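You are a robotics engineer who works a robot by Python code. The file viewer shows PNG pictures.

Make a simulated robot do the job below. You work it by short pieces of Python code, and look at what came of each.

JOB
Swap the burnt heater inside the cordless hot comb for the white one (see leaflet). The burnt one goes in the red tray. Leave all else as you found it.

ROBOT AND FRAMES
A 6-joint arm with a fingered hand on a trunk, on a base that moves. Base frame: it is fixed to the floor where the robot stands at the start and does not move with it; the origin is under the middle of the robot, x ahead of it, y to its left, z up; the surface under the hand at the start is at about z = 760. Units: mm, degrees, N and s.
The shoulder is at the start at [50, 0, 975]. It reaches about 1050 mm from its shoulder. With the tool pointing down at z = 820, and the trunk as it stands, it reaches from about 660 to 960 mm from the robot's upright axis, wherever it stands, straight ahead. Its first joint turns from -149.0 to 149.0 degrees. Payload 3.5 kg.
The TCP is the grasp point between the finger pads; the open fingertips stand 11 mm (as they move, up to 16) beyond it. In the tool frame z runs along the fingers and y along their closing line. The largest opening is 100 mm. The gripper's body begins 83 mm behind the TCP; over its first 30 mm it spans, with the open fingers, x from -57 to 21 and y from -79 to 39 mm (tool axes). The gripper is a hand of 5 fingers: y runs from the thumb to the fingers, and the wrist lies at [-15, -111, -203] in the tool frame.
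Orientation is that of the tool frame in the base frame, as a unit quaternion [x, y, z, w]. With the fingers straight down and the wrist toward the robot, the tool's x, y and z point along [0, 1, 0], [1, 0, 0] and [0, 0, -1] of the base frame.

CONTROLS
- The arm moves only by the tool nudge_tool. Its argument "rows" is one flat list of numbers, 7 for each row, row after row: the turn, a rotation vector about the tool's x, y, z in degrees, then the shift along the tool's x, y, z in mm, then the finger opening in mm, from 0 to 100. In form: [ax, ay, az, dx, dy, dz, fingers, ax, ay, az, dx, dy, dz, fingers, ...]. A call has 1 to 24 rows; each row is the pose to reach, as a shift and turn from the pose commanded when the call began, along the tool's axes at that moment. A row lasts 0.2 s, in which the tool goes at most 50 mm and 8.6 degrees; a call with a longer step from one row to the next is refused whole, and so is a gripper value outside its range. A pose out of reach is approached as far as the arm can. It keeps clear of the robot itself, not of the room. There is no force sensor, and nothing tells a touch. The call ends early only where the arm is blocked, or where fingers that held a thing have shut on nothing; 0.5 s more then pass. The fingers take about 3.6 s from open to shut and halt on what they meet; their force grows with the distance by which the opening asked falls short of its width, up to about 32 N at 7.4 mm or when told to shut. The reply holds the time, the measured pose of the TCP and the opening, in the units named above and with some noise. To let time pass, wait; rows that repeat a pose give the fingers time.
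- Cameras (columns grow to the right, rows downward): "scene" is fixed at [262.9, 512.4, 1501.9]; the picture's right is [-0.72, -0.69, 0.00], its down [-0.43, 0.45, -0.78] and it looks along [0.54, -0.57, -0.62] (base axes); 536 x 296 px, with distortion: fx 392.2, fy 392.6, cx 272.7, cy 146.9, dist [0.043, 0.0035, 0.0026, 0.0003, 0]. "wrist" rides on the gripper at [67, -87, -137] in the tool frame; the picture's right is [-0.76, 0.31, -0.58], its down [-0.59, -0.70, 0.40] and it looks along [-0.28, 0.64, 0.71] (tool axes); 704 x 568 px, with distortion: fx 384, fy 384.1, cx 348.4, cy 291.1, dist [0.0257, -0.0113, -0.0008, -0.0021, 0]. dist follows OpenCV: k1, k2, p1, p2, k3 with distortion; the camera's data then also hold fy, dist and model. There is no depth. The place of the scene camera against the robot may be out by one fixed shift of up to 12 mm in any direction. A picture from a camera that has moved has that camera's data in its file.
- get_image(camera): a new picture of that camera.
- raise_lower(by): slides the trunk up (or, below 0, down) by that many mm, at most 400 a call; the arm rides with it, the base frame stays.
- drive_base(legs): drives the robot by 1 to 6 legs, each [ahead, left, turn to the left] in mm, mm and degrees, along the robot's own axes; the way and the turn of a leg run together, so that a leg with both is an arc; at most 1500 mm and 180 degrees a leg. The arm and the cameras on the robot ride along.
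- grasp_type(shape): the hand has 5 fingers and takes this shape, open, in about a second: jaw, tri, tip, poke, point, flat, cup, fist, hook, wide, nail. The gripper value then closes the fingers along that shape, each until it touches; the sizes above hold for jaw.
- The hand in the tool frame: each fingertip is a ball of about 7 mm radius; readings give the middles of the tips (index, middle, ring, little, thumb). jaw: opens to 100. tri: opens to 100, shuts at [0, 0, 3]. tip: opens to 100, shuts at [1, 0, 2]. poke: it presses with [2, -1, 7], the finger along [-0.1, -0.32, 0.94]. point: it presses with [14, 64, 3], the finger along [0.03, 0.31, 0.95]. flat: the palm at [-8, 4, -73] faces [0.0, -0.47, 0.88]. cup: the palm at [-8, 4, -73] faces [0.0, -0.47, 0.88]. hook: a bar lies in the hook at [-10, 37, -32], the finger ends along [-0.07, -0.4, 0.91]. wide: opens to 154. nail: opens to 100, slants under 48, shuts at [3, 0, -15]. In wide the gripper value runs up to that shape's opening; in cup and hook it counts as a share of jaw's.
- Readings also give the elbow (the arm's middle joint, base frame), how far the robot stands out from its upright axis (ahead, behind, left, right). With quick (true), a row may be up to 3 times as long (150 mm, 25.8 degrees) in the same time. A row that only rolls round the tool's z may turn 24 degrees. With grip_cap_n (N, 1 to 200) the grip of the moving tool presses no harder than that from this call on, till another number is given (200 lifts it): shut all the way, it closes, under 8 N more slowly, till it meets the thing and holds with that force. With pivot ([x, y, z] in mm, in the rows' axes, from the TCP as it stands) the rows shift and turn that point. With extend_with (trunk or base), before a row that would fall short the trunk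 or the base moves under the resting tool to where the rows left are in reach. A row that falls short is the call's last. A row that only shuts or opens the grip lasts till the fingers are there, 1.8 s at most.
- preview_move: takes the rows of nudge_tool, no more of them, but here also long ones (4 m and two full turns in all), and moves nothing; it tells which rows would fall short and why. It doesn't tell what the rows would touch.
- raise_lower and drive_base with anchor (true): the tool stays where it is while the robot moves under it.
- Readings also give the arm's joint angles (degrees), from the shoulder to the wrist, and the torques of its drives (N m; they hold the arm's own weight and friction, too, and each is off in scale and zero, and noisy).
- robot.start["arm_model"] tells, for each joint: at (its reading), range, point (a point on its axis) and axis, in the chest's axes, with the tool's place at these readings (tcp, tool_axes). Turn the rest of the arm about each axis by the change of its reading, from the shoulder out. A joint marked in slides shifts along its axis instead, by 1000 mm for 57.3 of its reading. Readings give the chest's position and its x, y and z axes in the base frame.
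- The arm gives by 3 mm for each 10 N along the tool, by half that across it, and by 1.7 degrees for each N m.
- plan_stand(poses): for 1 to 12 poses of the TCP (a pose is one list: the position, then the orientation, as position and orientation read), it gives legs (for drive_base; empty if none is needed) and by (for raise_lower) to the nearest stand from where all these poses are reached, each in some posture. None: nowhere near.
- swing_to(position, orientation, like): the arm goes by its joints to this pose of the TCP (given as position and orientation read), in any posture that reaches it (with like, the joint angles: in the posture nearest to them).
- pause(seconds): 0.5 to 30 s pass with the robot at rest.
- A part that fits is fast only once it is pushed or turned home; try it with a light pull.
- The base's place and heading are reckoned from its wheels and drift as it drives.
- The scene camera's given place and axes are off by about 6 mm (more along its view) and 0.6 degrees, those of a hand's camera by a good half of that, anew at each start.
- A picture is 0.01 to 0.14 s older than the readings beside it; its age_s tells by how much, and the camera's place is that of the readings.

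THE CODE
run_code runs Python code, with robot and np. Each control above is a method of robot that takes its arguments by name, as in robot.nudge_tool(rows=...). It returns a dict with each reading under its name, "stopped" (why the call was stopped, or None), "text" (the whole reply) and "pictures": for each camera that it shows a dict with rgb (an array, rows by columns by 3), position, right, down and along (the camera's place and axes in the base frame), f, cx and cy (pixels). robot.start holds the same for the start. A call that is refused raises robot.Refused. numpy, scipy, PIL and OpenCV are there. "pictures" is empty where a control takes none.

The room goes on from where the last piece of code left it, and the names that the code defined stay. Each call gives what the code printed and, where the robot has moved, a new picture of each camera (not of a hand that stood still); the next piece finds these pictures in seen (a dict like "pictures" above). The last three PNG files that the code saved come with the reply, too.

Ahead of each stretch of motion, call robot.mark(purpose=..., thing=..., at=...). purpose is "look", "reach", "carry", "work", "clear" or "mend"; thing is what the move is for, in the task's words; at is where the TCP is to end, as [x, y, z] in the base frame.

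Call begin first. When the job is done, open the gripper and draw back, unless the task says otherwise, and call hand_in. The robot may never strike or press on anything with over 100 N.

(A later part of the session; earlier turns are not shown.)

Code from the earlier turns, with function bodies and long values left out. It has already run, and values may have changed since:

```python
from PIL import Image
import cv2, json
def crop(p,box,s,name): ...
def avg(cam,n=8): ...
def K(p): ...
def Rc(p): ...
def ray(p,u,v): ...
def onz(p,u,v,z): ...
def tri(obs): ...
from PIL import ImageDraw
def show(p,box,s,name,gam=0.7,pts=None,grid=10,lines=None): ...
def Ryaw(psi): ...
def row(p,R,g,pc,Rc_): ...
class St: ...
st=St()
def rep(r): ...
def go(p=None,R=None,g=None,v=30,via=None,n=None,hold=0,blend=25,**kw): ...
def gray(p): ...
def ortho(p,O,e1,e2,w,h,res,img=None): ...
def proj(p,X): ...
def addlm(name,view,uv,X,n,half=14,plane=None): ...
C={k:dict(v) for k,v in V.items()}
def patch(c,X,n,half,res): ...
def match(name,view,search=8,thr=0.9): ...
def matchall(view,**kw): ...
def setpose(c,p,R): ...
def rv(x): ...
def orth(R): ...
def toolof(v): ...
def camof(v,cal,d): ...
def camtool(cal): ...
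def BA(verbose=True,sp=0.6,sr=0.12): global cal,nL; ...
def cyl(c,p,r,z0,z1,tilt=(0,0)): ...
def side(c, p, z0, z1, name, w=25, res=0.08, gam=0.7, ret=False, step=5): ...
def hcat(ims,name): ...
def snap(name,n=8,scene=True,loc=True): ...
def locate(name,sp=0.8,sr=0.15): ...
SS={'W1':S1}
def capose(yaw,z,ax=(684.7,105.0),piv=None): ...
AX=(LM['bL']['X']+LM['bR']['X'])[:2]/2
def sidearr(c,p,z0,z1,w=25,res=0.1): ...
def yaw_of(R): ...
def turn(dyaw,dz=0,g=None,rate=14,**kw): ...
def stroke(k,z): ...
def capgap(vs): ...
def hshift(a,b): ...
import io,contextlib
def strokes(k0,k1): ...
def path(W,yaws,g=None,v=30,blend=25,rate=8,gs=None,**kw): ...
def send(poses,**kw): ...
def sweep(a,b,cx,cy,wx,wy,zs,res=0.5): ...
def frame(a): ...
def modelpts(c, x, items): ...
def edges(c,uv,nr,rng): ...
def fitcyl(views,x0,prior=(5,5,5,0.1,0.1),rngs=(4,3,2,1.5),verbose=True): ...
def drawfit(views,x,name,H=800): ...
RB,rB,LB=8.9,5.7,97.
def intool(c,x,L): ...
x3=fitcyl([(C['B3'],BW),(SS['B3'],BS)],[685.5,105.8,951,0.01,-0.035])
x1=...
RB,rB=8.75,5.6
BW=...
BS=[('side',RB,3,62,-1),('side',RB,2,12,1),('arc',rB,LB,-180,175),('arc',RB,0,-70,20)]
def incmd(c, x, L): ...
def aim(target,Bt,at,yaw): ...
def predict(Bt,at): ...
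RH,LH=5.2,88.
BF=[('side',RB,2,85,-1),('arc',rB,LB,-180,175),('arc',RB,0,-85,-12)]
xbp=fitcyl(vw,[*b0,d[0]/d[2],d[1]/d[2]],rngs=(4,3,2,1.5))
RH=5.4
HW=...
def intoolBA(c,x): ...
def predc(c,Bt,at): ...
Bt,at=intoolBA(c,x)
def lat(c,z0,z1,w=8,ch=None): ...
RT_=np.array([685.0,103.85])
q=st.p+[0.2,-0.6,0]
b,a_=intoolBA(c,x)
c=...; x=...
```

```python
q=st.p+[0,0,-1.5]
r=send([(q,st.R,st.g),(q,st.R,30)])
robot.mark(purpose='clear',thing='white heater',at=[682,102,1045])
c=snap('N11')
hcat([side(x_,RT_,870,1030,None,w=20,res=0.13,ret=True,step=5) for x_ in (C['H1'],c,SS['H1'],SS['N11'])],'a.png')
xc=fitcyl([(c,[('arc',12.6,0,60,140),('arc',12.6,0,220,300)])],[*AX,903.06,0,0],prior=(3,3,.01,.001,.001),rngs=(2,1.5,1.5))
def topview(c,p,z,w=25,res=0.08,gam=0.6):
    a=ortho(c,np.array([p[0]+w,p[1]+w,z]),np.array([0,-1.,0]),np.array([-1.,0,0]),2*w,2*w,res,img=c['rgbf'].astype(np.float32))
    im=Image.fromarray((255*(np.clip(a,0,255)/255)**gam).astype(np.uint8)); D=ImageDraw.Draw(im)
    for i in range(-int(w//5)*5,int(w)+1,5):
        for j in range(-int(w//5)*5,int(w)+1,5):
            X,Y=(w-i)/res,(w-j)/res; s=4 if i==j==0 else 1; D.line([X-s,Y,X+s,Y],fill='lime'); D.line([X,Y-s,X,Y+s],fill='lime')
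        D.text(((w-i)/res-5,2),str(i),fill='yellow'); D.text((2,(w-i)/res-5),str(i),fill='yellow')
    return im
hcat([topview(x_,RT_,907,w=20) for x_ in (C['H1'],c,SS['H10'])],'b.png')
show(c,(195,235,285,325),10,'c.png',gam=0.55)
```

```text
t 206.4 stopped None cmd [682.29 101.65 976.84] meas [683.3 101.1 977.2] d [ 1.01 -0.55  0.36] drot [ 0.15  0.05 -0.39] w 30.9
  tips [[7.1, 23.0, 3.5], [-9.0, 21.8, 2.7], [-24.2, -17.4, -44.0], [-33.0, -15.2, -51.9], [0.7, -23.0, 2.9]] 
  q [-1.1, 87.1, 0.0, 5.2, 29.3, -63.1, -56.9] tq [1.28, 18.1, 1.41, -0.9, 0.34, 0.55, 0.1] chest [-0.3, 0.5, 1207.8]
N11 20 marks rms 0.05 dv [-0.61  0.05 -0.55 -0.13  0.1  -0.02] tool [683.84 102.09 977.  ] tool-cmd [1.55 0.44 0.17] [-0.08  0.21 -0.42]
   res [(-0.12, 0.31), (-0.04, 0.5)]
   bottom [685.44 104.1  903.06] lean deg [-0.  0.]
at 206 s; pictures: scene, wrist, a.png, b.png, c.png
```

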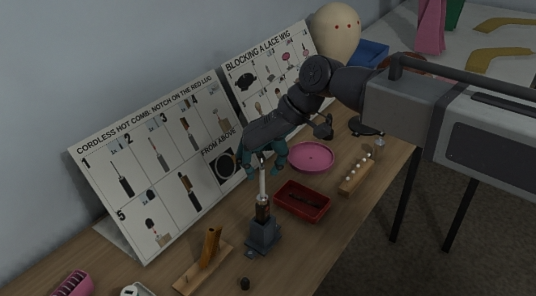

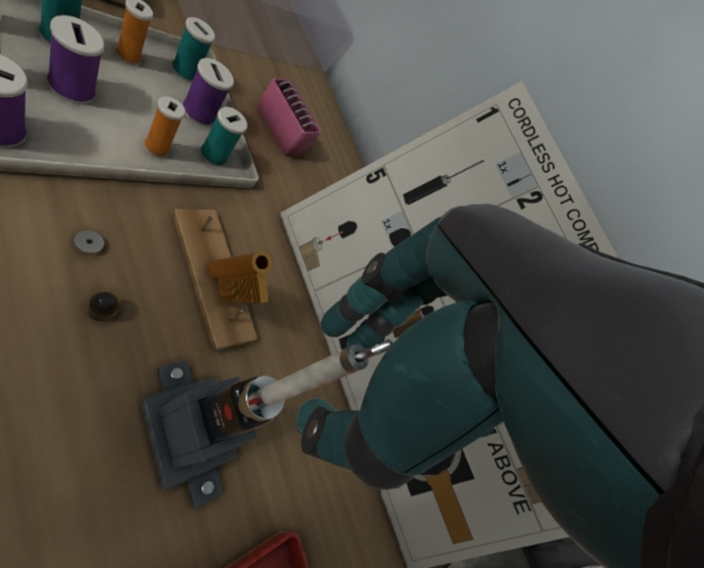

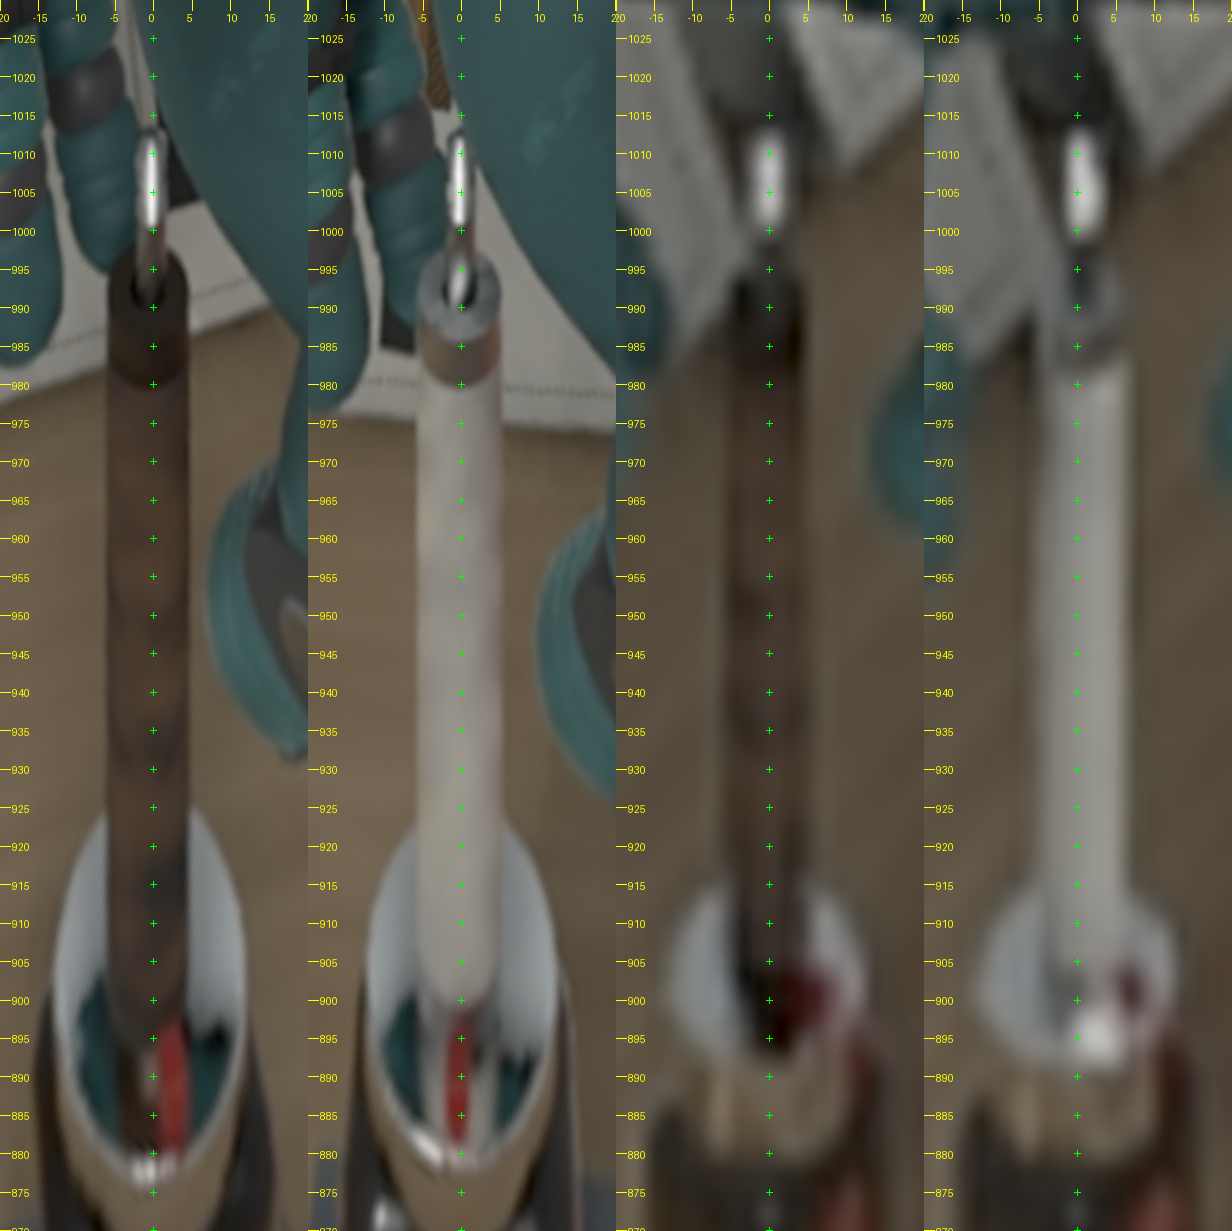

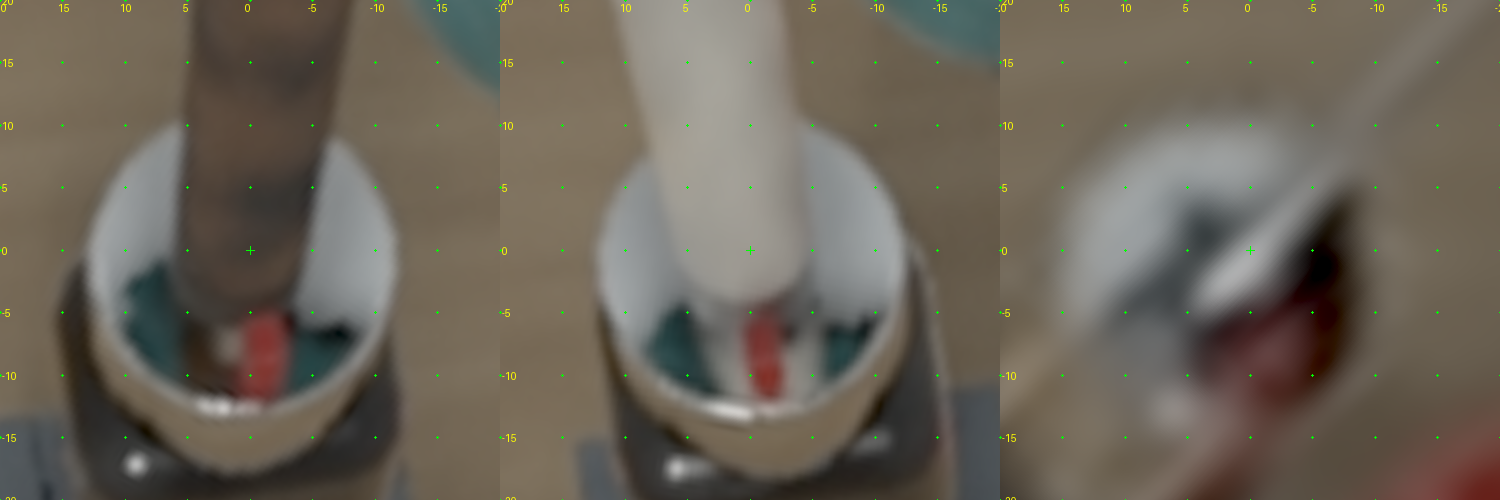

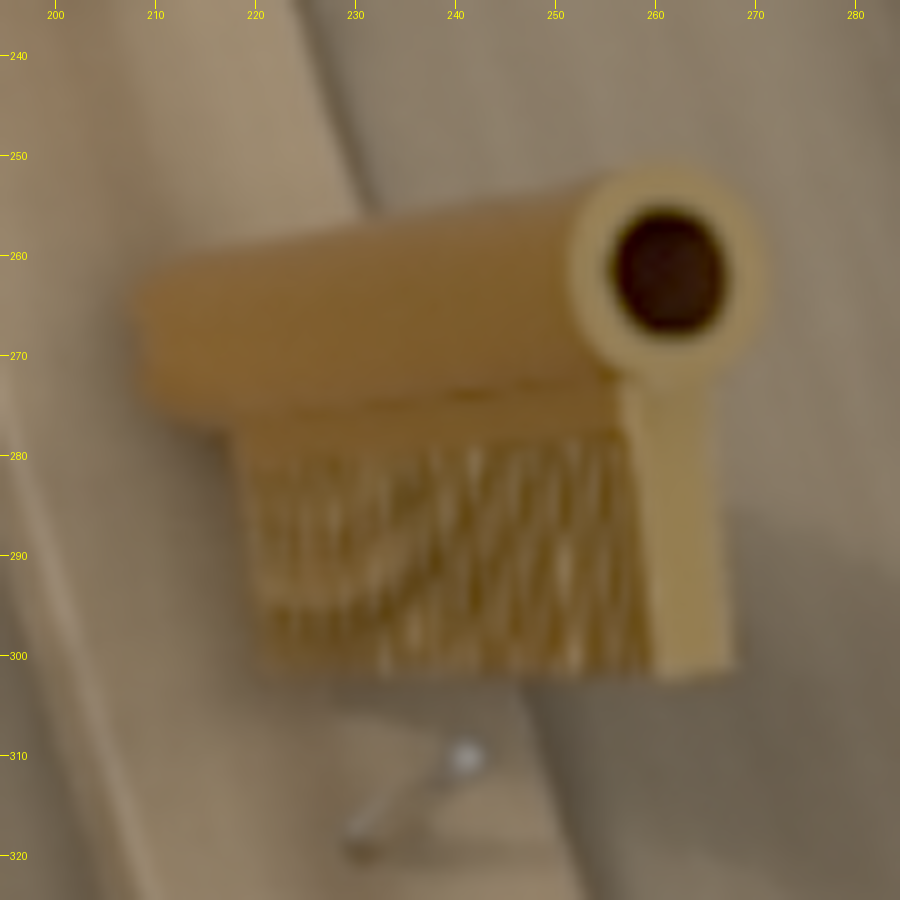

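```python
def sph(c,X,r):
    d=X-c['position']; d/=np.linalg.norm(d); a,b=frame(d); t=np.linspace(0,2*np.pi,40)
    return proj(c,X+r*(np.cos(t)[:,None]*a+np.sin(t)[:,None]*b))
HM=[([-15,-111,-203],45),([-15,-72,-151],33),([-15,-48,-120],35),([-15,-20,-100],42),([-15,10,-85],42)]
ims=[]
for v in('N11','U8b','W14','B7'):
    c=C[v]; s=SS[v]; L=[sph(s,c['tp']+c['tR']@np.array(q,float),r) for q,r in HM]; uv=np.vstack(L); b=np.r_[uv.min(0)-20,uv.max(0)+25].astype(int)
    f=io.BytesIO(); f.name='x.png'; show(s,b,4.5,f,gam=0.5,lines=L,grid=0); ims.append(Image.open(f))
hcat(ims[:2],'a.png'); hcat(ims[2:],'b.png')
xbp=fitcyl([(C['N11'],BF),(C['N2'],BF),(C['N4'],BF),(SS['N11'],BF)],xbp,rngs=(3,2,1.5))
ab=np.array([xbp[3],xbp[4],1.]); ab/=np.linalg.norm(ab); topb=xbp[:3]+LB*ab; print(topb)
def onplane(c,uv,X,n):
    d=ray(c,*uv); return c['position']+d*((X-c['position'])@n)/(d@n)
e=onplane(C['N11'],(263.9,301.8),topb,ab)-topb; print('teeth',e,np.linalg.norm(e))
comb=np.array([[685,104,z] for z in range(903,1014,3)],float)
for yaw in(0,8,15):
    for tl in(6,10,14,21):
        R=rv([tl,0,0])@Ryaw(yaw); p=topb-12.5*ab
        print(yaw,tl,[round(float(np.linalg.norm(comb-(p+R@np.array(q,float)),axis=1).min()-r-5)) for q,r in HM])
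```

```text
res [(-0.43, 0.51), (-0.38, 0.26), (0.4, 1.1)]
   res [(0.33, 1.59), (-0.16, 0.19), (-1.46, 0.53)]
   res [(-0.38, 0.1), (-0.18, 0.21), (-0.83, 0.35)]
   res [(0.11, 0.07), (-0.29, 0.1), (-0.57, 0.25)]
   bottom [725.79 249.56 770.16] lean deg [  0.06 -20.95]
[725.88 214.88 860.75]
teeth [  1.62 -30.7  -11.75] 32.91163054014903
0 6 [63, 52, 48, 45, 58]
0 10 [52, 43, 40, 39, 53]
0 14 [43, 33, 32, 32, 48]
0 21 [29, 19, 19, 22, 40]
8 6 [50, 42, 42, 43, 60]
8 10 [40, 33, 33, 37, 55]
8 14 [31, 24, 26, 31, 50]
8 21 [20, 9, 12, 20, 43]
15 6 [38, 33, 36, 42, 62]
15 10 [29, 24, 28, 36, 57]
15 14 [21, 15, 20, 29, 52]
15 21 [14, 1, 7, 19, 45]
at 206 s; pictures: a.png, b.png
```

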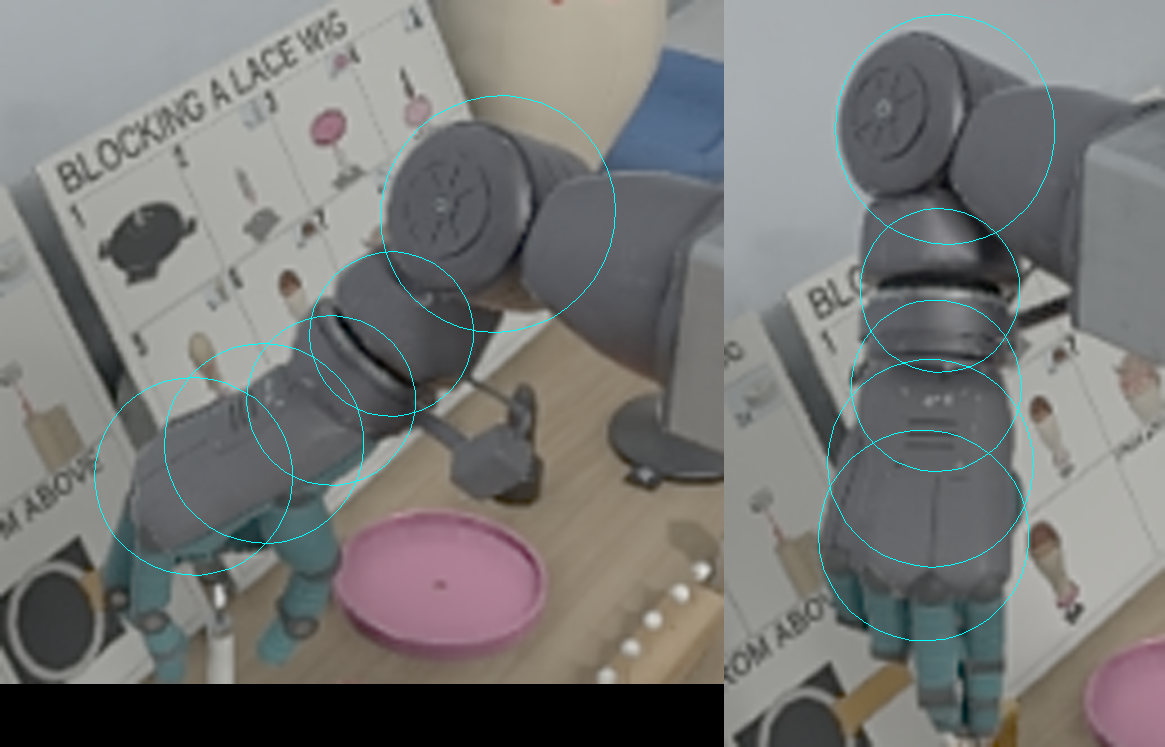

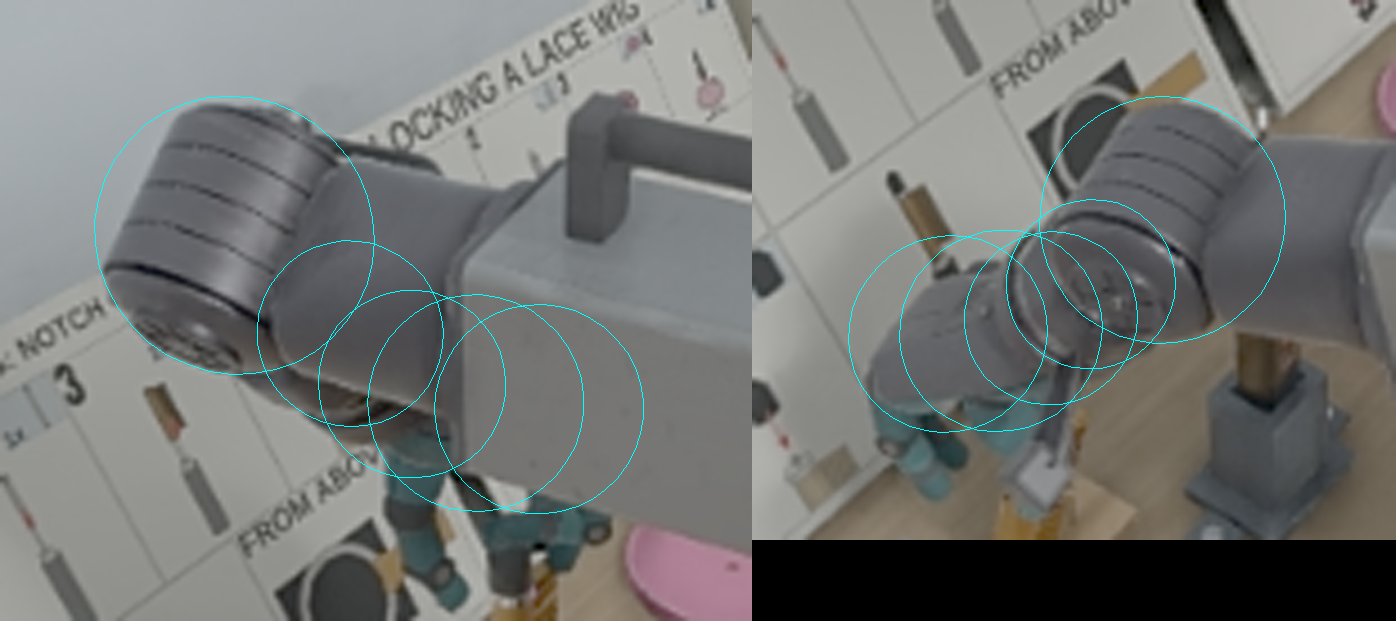

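```python
def clear(p,R): return min(float(np.linalg.norm(comb-(p+R@np.array(q,float)),axis=1).min()-r-5) for q,r in HM)
tv=np.array([15.,0,0]); R=rv(tv)@Ryaw(10); GP=np.array([-0.6,1.5,5.7])
pG=topb-18*ab-R@GP; print(pG,[round(clear(pG+[0,0,z],R)) for z in range(0,200,20)])
robot.mark(purpose='reach',thing='comb barrel',at=[float(x) for x in pG])
q=st.p.copy()
r=path([q+[0,0,72],[720,232,1049.],[pG[0]-1.5,pG[1]+2,pG[2]+32]],[45,14,10],g=34,v=30,blend=30,tilt=tv)
c=snap('C1')
x=fitcyl([(c,BF)],xbp,prior=(3,3,0.05,.1,.1),rngs=(3,2,1.5)); print(intool(c,x,LB-18)); drawfit([(c,BF)],x,'c.png')
```

```text
[724.28 220.16 849.53] [20, 20, 23, 24, 29, 35, 44, 57, 71, 87]
t 209.8 stopped None cmd [722.78 222.16 881.53] meas [724.4 222.9 880.1] d [ 1.62  0.74 -1.43] drot [-0.32 -0.02 -0.03] w 34.0
  tips [[8.2, 24.4, 3.7], [-8.9, 24.0, 2.6], [-23.9, -16.6, -40.7], [-32.9, -14.8, -49.6], [0.2, -24.9, 2.8]] 
  q [-13.5, 76.4, 0.0, 6.9, 15.4, -36.5, -0.6] tq [0.98, 18.91, 1.37, -5.01, -0.23, 1.0, 0.13] chest [-0.3, 0.8, 1207.8]
C1 13 marks rms 0.06 dv [ 0.05  2.02  0.31 -0.07 -0.11 -0.03] tool [724.52 221.8  880.21] tool-cmd [ 1.73 -0.36 -1.32] [-0.34  0.05 -0.18]
   res [(-0.07, 0.35), (-0.05, 0.05), (-0.02, 0.09)]
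   bottom [725.73 250.06 770.16] lean deg [ -0.1 -21.2]
(array([ -0.72,   1.11, 113.62]), array([-9.56, -0.56, 35.13]))
at 210 s; pictures: scene, wrist, c.png
```

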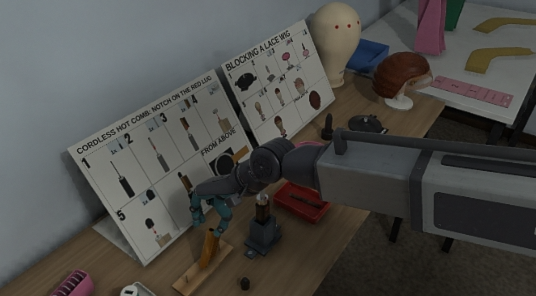

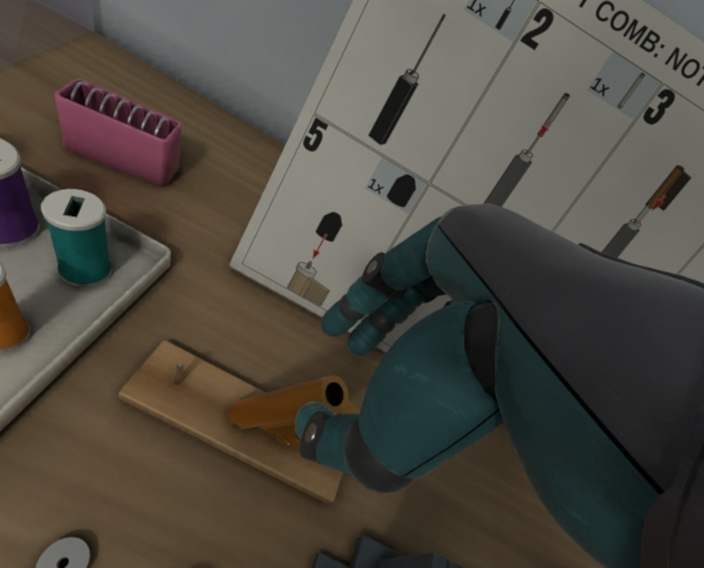

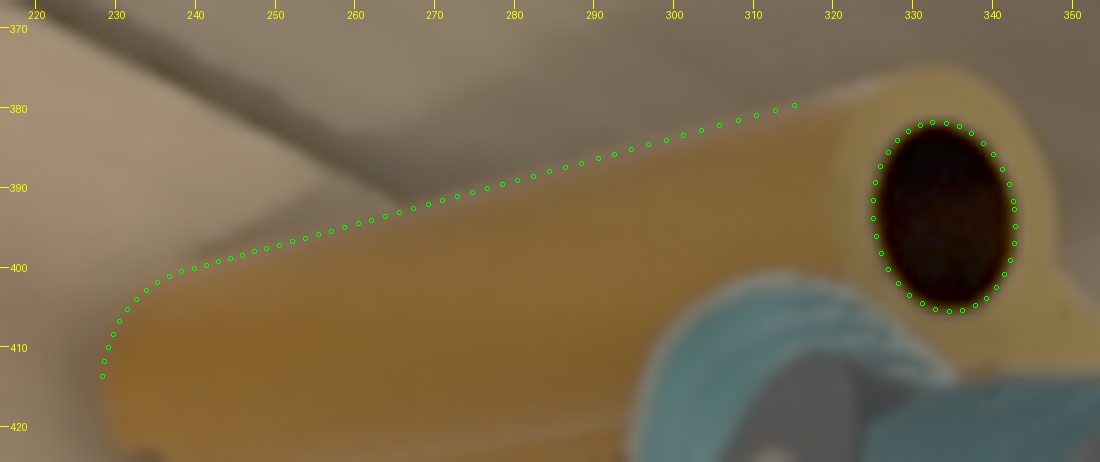

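```python
r=go(pG+[-1.9,0.2,0.3],v=10)
c=snap('C2')
x=fitcyl([(c,BF)],xbp,prior=(3,3,0.05,.1,.1),rngs=(3,2,1.5)); print(intool(c,x,LB-18))
show(c,(220,300,420,470),6,'b.png',gam=0.55)
```

```text
t 211.1 stopped None cmd [722.38 220.36 849.83] meas [723.5 221.8 850.1] d [1.12 1.44 0.27] drot [-0.15  0.01 -0.1 ] w 34.0
  tips [[8.2, 24.4, 3.7], [-8.9, 24.0, 2.6], [-23.9, -16.6, -40.7], [-32.9, -14.8, -49.6], [0.2, -24.9, 2.8]] 
  q [-13.4, 73.7, 0.0, 7.3, 16.5, -33.8, -2.0] tq [0.88, 18.49, 1.09, -7.47, -0.19, 0.94, 0.12] chest [-0.3, 0.8, 1207.8]
C2 11 marks rms 0.13 dv [-0.38  0.83  0.01 -0.   -0.03 -0.07] tool [723.91 221.06 850.35] tool-cmd [1.52 0.7  0.52] [-0.3  -0.06 -0.14]
   res [(-0.01, 0.27), (0.1, 0.1), (0.01, 0.05)]
   bottom [725.91 249.98 770.17] lean deg [ -0.28 -21.17]
(array([ 7.19,  3.13, 84.9 ]), array([-1.55,  1.39,  6.4 ]))
at 211 s; pictures: scene, wrist, b.png
```

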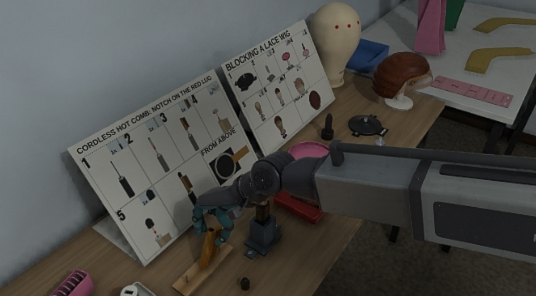

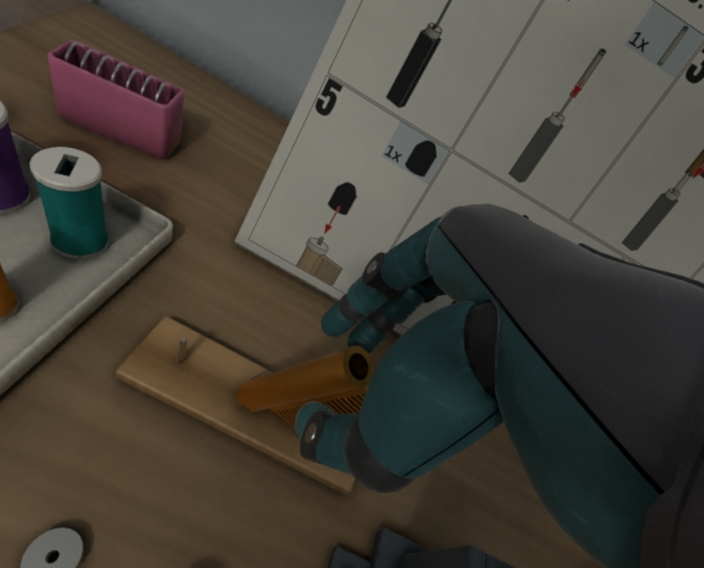

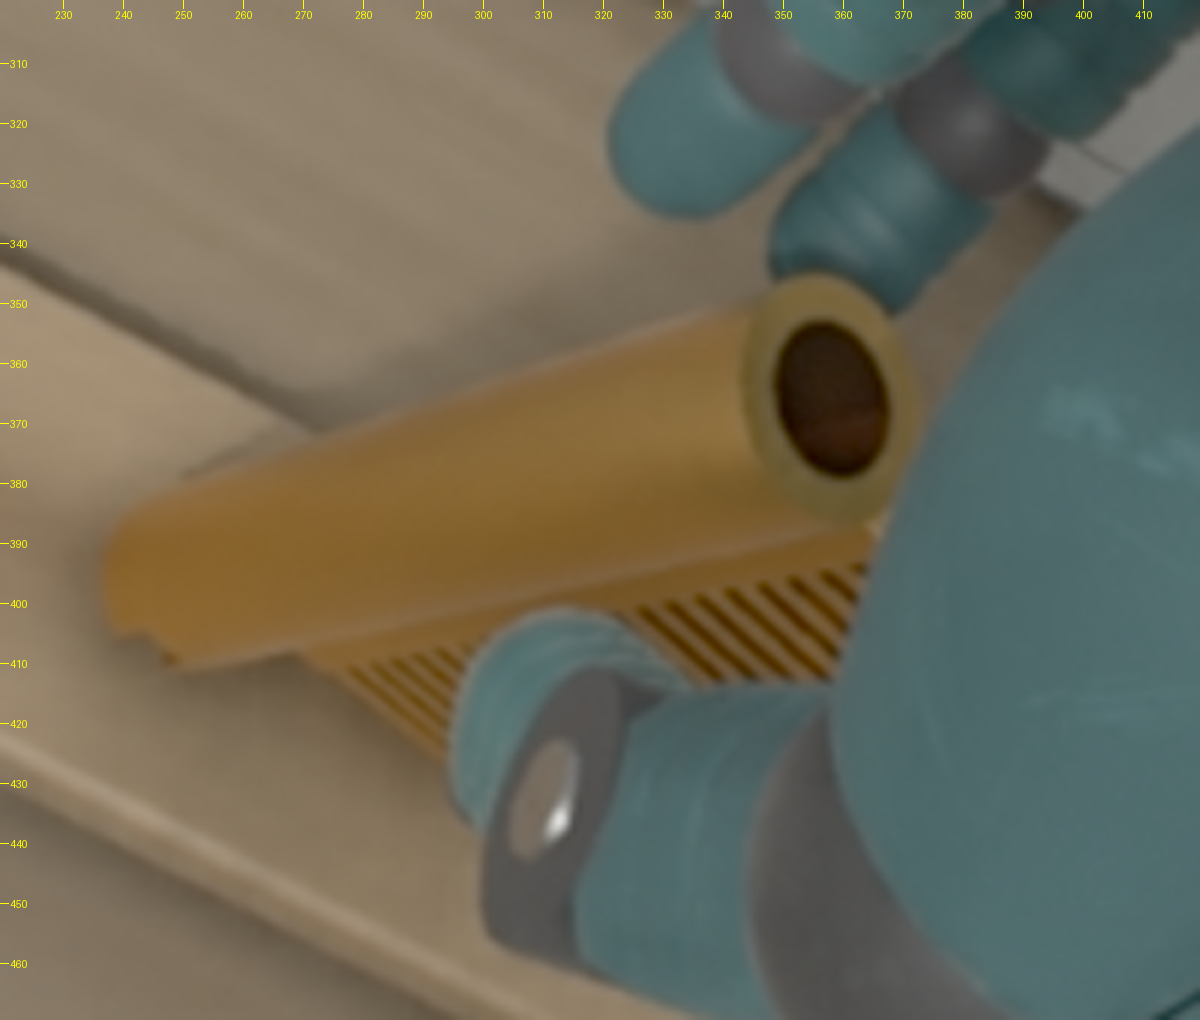

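```python
q=st.p+[0.1,-0.8,-0.3]
r=send([(q,st.R,30),(q,st.R,0)],grip_cap_n=10)
c=snap('C3')
x=fitcyl([(c,BW)],xbp,prior=(3,3,0.05,.1,.1),rngs=(4,3,2,1.5)); print(intool(c,x,LB-18)); drawfit([(c,BW)],x,'c.png')
```

```text
t 214.0 stopped None cmd [722.48 219.56 849.53] meas [723.3 222.  850.1] d [0.82 2.44 0.57] drot [-0.15  0.01 -0.1 ] w 11.0
  tips [[8.2, 10.2, 3.3], [-8.7, 13.0, 2.8], [-22.7, -19.7, -47.3], [-32.1, -16.6, -56.7], [-0.2, -13.1, 2.3]] 
  q [-13.4, 73.7, 0.0, 7.3, 16.4, -33.8, -1.9] tq [2.22, 18.83, 2.05, -6.67, -0.14, 1.1, 0.02] chest [-0.3, 0.9, 1207.8]
C3 11 marks rms 0.14 dv [-0.3   0.84  0.06  0.   -0.03 -0.06] tool [723.73 221.23 850.26] tool-cmd [1.25 1.67 0.73] [-0.31 -0.04 -0.14]
   res [(-0.01, 0.24), (0.36, 0.15), (0.11, 0.12), (0.26, 0.14), (0.06, 0.05), (-0.11, 0.58)]
   bottom [725.69 250.   770.17] lean deg [ -0.14 -21.12]
(array([ 7.1 ,  3.11, 84.77]), array([-1.61,  1.52,  6.26]))
at 214 s; pictures: scene, wrist, c.png
```

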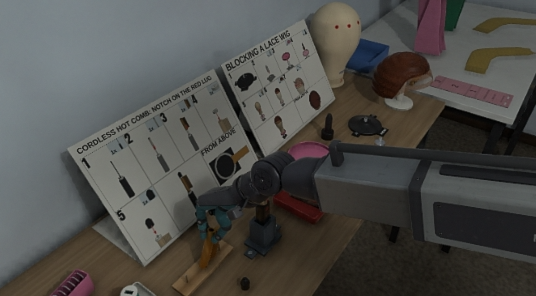

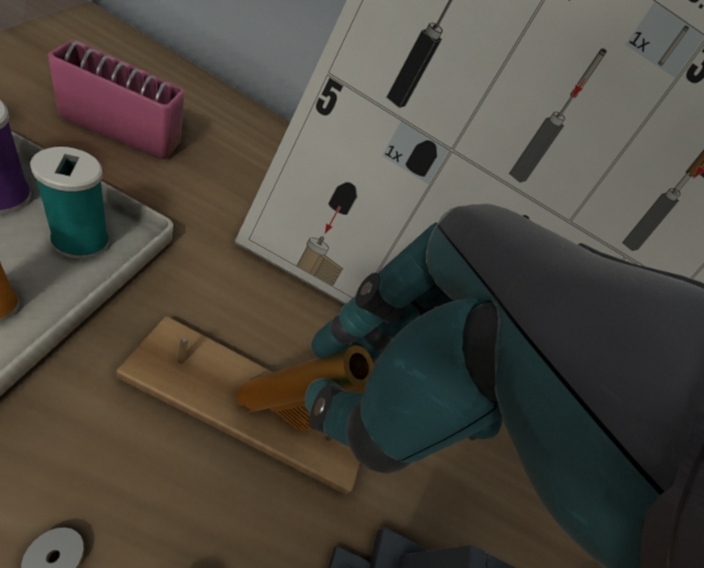

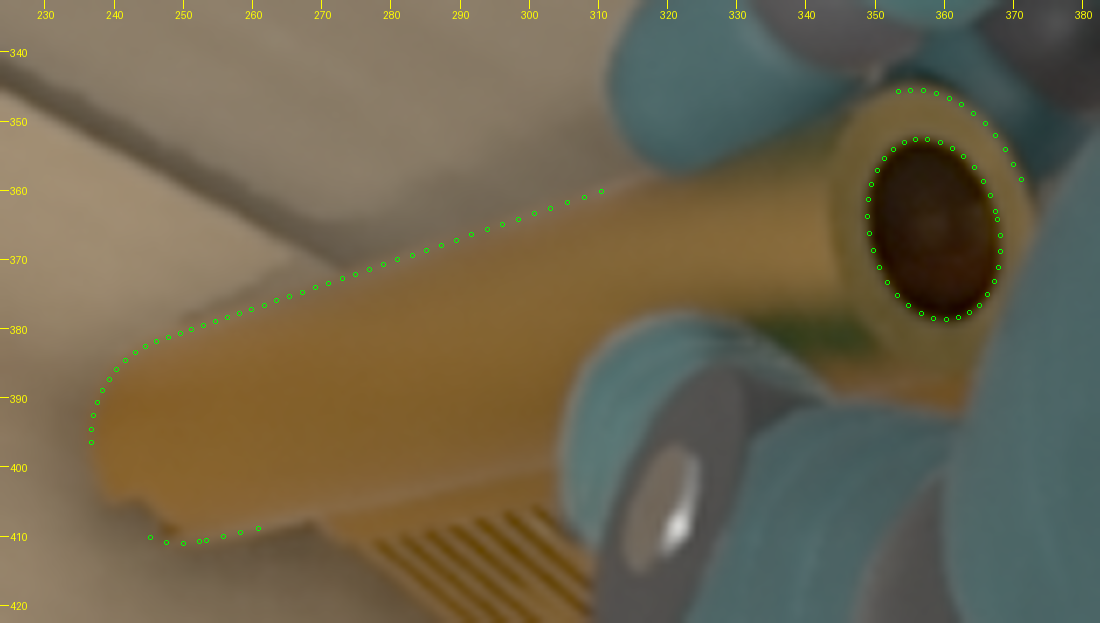

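```python
robot.mark(purpose='carry',thing='comb barrel, over the white heater with its notch on the red lug',at=[683,104,987])
Bt,at=incmd(c,x,LB); Gt=Bt+79*at
P=[]
for f,dz in ((0.1,1),(0.28,2),(0.5,3),(0.72,4.5),(0.9,7),(1,12),(1,21),(1,32),(1,43),(1,50)):
    th=np.radians(21.1*(1-f)); G=x[:3]+[0,-4*f,dz]+79*np.array([0,-np.sin(th),np.cos(th)]); R=rv([15-24.5*f,0,0])@Ryaw(10)
    P.append((G-R@Gt,R,0))
Bt,at=intoolBA(c,x)
r=send(P)
c=snap('C4')
x0=predc(c,Bt,at); x0[1]+=4.5; x0[4]-=0.057
x=fitcyl([(c,BW)],x0,prior=(5,5,0.05,.1,.1),rngs=(7,5,3,2,1.5)); print(intool(c,x,LB-18)); drawfit([(c,BW),(SS['C4'],BS)],x,'c.png')
```

```text
t 216.5 stopped None cmd [722.66 246.55 905.14] meas [725.2 245.7 905.6] d [ 2.54 -0.85  0.46] drot [ 0.11  0.22 -0.25] w 9.4
  tips [[8.9, 8.9, 4.5], [-8.7, 13.0, 2.8], [-23.4, -19.0, -54.6], [-32.0, -17.5, -62.0], [-0.2, -13.1, 2.3]] 
  q [-23.2, 81.1, 0.0, 8.4, -19.9, -49.6, 19.1] tq [2.09, 20.05, 1.73, -3.97, -0.65, 1.05, 0.09] chest [-0.2, 1.1, 1207.8]
C4 16 marks rms 0.12 dv [ 0.14  0.92 -0.18 -0.03 -0.01 -0.14] tool [725.44 246.44 904.94] tool-cmd [ 2.78 -0.11 -0.21] [-0.03  0.31 -0.37]
   res [(0.06, 0.24), (0.03, 0.04), (-0.18, 0.16), (0.31, 0.21), (0.07, 0.25), (-0.07, 1.19)]
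   bottom [724.95 245.54 820.08] lean deg [ 1.56 -0.57]
(array([12.96,  2.27, 83.84]), array([-0.96,  1.56,  6.08]))
at 217 s; pictures: scene, wrist, c.png
```

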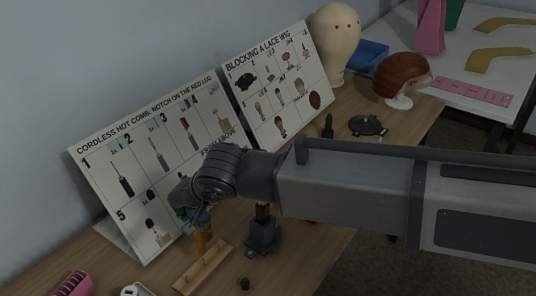

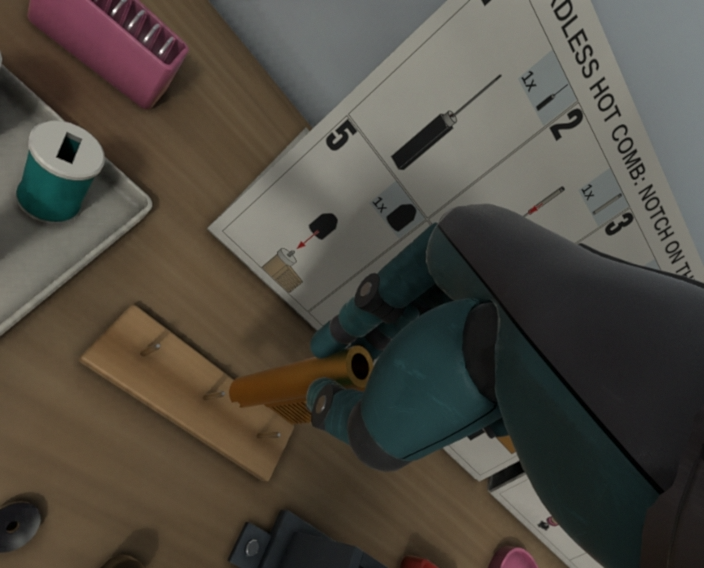

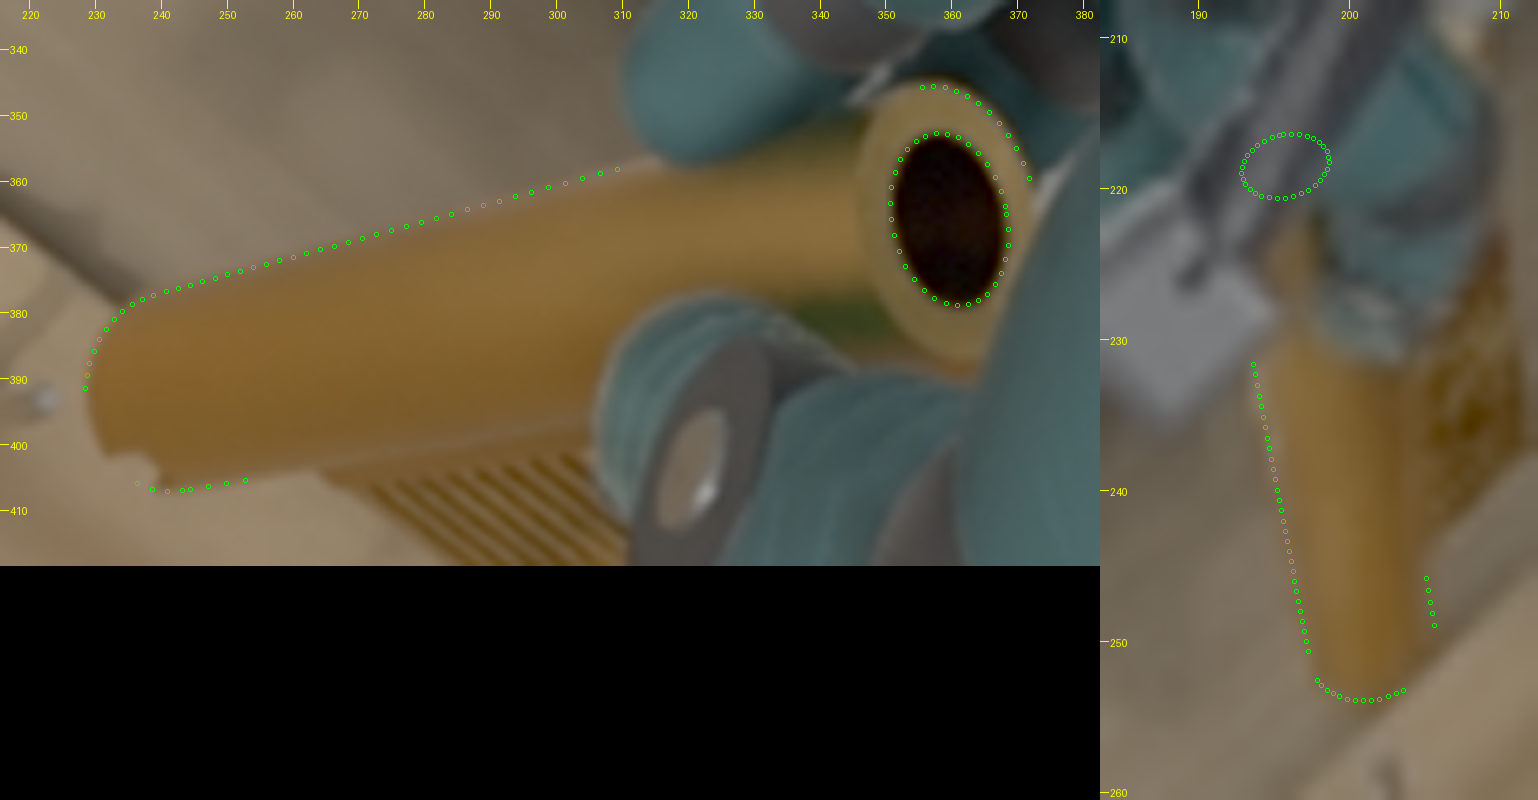

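```python
def unwrap(c,x,r,h0,h1,a0=120,a1=240,res=0.04,gam=0.6):
    B=x[:3]; a=np.array([x[3],x[4],1.]); a/=np.linalg.norm(a); u_,w_=frame(a)
    A,Hh=np.meshgrid(np.radians(np.arange(a0,a1,0.2)),np.arange(h1,h0,-res))
    X=B+Hh[...,None]*a+r*(np.cos(A)[...,None]*u_+np.sin(A)[...,None]*w_)
    uv=proj(c,X.reshape(-1,3)).reshape(*A.shape,2).astype(np.float32)
    I=cv2.remap(c['rgbf'].astype(np.float32),uv[...,0],uv[...,1],cv2.INTER_CUBIC)
    im=Image.fromarray((255*(np.clip(I,0,255)/255)**gam).astype(np.uint8)); D=ImageDraw.Draw(im)
    for t in range(a0,a1,10): X_=(t-a0)/0.2; D.line([X_,0,X_,10],fill='yellow'); D.text((X_-8,12),str(t),fill='yellow'); D.line([X_,h1/res-3,X_,h1/res+3],fill='lime')
    for h in range(int(h0),int(h1),2): D.text((2,(h1-h)/res-5),str(h),fill='yellow')
    return im
BW=[('side',RB,2,66,-1),('side',RB,3,11,1),('arc',rB,LB,-180,175),('arc',RB,LB,-170,-90),('arc',RB,0,-85,0)]
x=fitcyl([(c,BW)],x-[0,0,0.15,0,0],prior=(5,5,0.05,.1,.1),rngs=(2,1.5))
hcat([unwrap(c,x,RB,-8,14),unwrap(C['N11'],xc,8.3,-8,14),unwrap(C['B3'],x3,RB,-8,14)],'a.png')
show(c,(220,365,325,435),12,'b.png',gam=0.55)
```

```text
res [(0.05, 0.25), (0.04, 0.02), (-0.16, 0.16), (0.33, 0.21), (-0.01, 0.25)]
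   bottom [725.   245.49 819.93] lean deg [ 1.61 -0.6 ]
at 217 s; pictures: a.png, b.png
```

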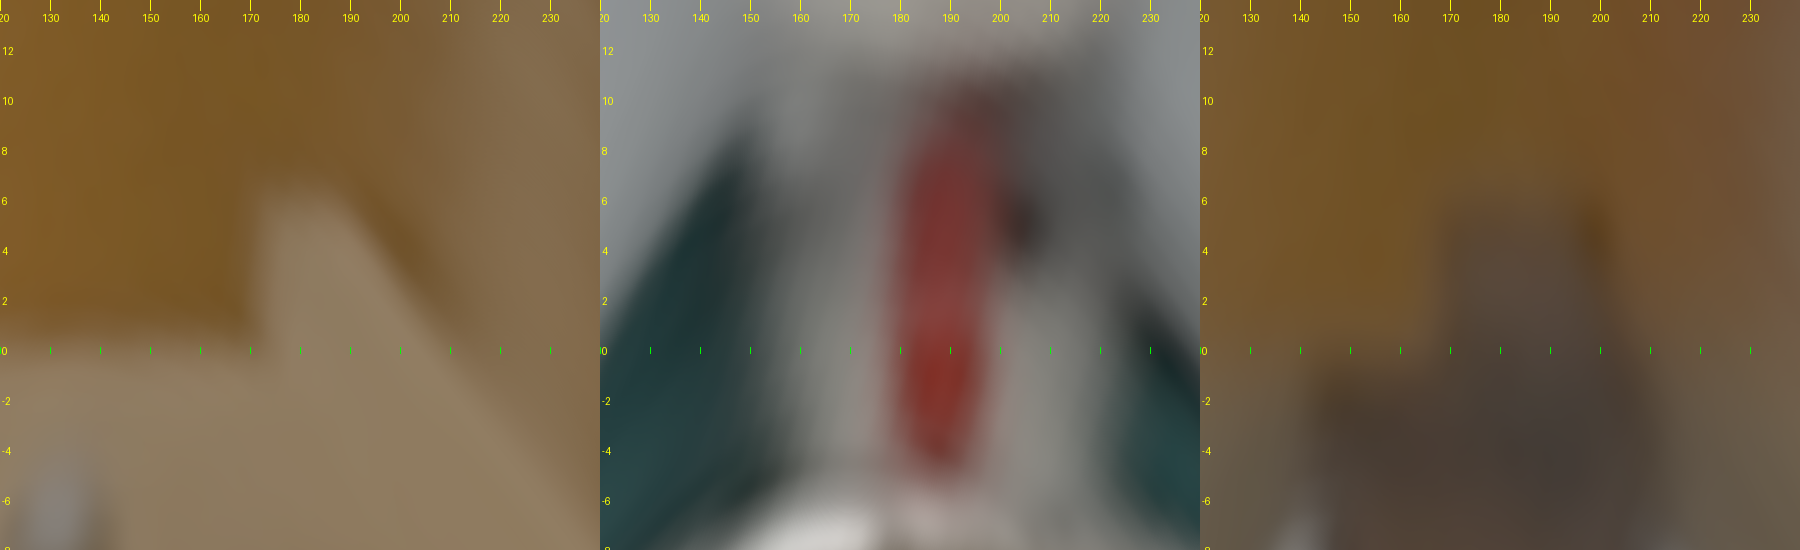

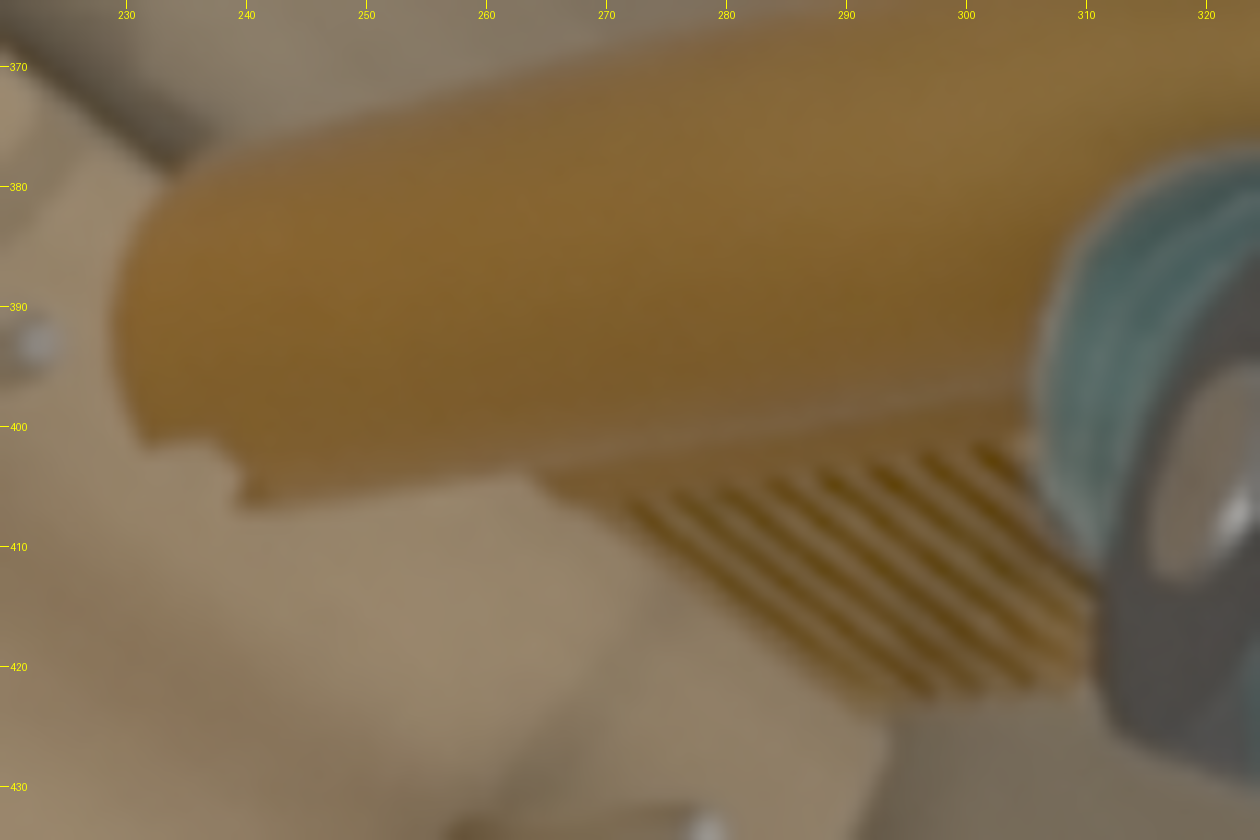

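```python
def teethyaw(c,x,uv0,uv1):
    a=np.array([x[3],x[4],1.]); a/=np.linalg.norm(a); X=x[:3]+20*a; d=onplane(c,uv1,X,a)-onplane(c,uv0,X,a); return np.degrees(np.arctan2(d[1],d[0]))+90
def teethauto(c,x,h0=22,h1=36,yaw=8):
    a=np.array([x[3],x[4],1.]); a/=np.linalg.norm(a); u_,w_=frame(a); best=[]
    for y in np.arange(yaw-12,yaw+12,0.25):
        t=np.radians(y); d=np.sin(t)*u_-np.cos(t)*w_; n=np.cos(t)*u_+np.sin(t)*w_
        I=ortho(c,x[:3]+h0*a+17*d-3.3*n,d,a,12,h1-h0,0.2); I=I-cv2.GaussianBlur(I,(0,0),10); best.append((I.mean(1).var()/I.var(),y))
    return max(best)
print(teethyaw(c,x,(272,406.5),(296.5,422.2)),teethauto(c,x),teethauto(C['B3'],x3),teethauto(C['B1'],x1))
```

```text
12.678001006123054 (np.float32(0.88949853), np.float64(8.75)) (np.float32(0.8683512), np.float64(5.75)) (np.float32(0.2697673), np.float64(-2.25))
at 217 s; pictures: none, as the robot has not moved
```

```python
Bt,at=intoolBA(c,x)
HF=[('side',RH,15,78,-1),('side',RH,15,78,1),('arc',RH,LH-6.3,-70,70),('arc',RH,LH,95,140),('arc',RH,LH,220,265)]
xn=fitcyl([(C['N11'],HF)],[*RT_,903.1,0,0],prior=(3,3,0.05,.01,.01),rngs=(2,1.5,1.5)); print(xn[:2]+LH*xn[3:])
xn2=fitcyl([(C['N11'],HF),(SS['N11'],[('side',RH,15,75,-1),('side',RH,15,75,1)])],xn,prior=(3,3,3,.01,.01),rngs=(2,1.5,1.5)); print(xn2[:2]+LH*xn2[3:])
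p,R,tv=aim([685.3-1.6,104.1-0.2,1026],Bt,at,10); print(p,tv)
r=path([[716,232,1122.],[p[0]+2,p[1]+12,1122.],p],[10,10,10],v=28,blend=60,tilt=tv)
c=snap('C5',n=12)
x=fitcyl([(c,BW)],predc(c,Bt,at),prior=(5,5,0.05,.1,.1),rngs=(5,3,2,1.5)); print(intoolBA(c,x),teethauto(c,x))
BS=[('side',RB,3,62,-1),('side',RB,2,12,1),('arc',RB,0,-70,20)]
x2=fitcyl([(c,BW),(SS['C5'],BS)],x,prior=(5,5,2,.1,.1),rngs=(2,1.5)); drawfit([(c,BW),(SS['C5'],BS)],x,'c.png')
hcat([side(x_,RT_,965,1065,None,w=20,res=0.09,ret=True,step=5) for x_ in (c,SS['C5'])],'a.png')
```

```text
res [(-0.1, 0.6), (0.12, 0.47), (0.01, 0.2), (0.1, 0.03), (0.26, 0.11)]
   bottom [684.73 104.2  903.11] lean deg [0.87 0.13]
[686.06 104.4 ]
   res [(0.0, 0.42), (-0.06, 0.49), (-0.13, 0.23), (-0.29, 0.08), (-0.13, 0.08)]
   res [(0.12, 0.27), (-0.08, 0.08)]
   bottom [683.71 103.97 905.51] lean deg [0.21 0.04]
[684.04 104.03]
[ 681.74  105.72 1110.98] [-10.11  -1.31   0.  ]
t 220.0 stopped None cmd [ 681.74  105.72 1110.98] meas [ 683.6  104.9 1110.4] d [ 1.86 -0.82 -0.58] drot [-0.14  0.31 -0.26] w 13.1
  tips [[10.2, 9.0, 2.0], [-8.7, 13.0, 2.8], [-23.4, -19.0, -54.6], [-32.0, -17.5, -62.0], [-0.2, -13.1, 2.3]] 
  q [-11.4, 101.2, 0.0, 3.7, -10.0, -65.0, -0.5] tq [1.24, 17.63, 1.1, 6.27, -0.64, 1.11, 0.12] chest [-0.3, 0.7, 1207.8]
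C5 28 marks rms 0.07 dv [-0.18  2.28 -0.01  0.01 -0.09  0.03] tool [ 683.9   104.72 1110.83] tool-cmd [ 2.16 -1.   -0.15] [ 0.02  0.22 -0.22]
   res [(-0.3, 0.54), (0.42, 0.07), (-0.16, 0.18), (0.35, 0.2), (-0.04, 0.24)]
   bottom [ 686.19  105.76 1025.84] lean deg [-0.17 -2.16]
(array([15.57,  3.45, 83.51]), array([-0.21, -0.02, -0.98])) (np.float32(0.77153325), np.float64(9.5))
   res [(-0.19, 0.53), (0.51, 0.09), (-0.22, 0.18), (0.27, 0.22), (0.03, 0.3)]
   res [(-0.26, 0.39), (0.16, 0.02), (-0.55, 0.34)]
   bottom [ 686.12  105.88 1026.25] lean deg [-0.34 -2.06]
at 220 s; pictures: scene, wrist, c.png, a.png
```

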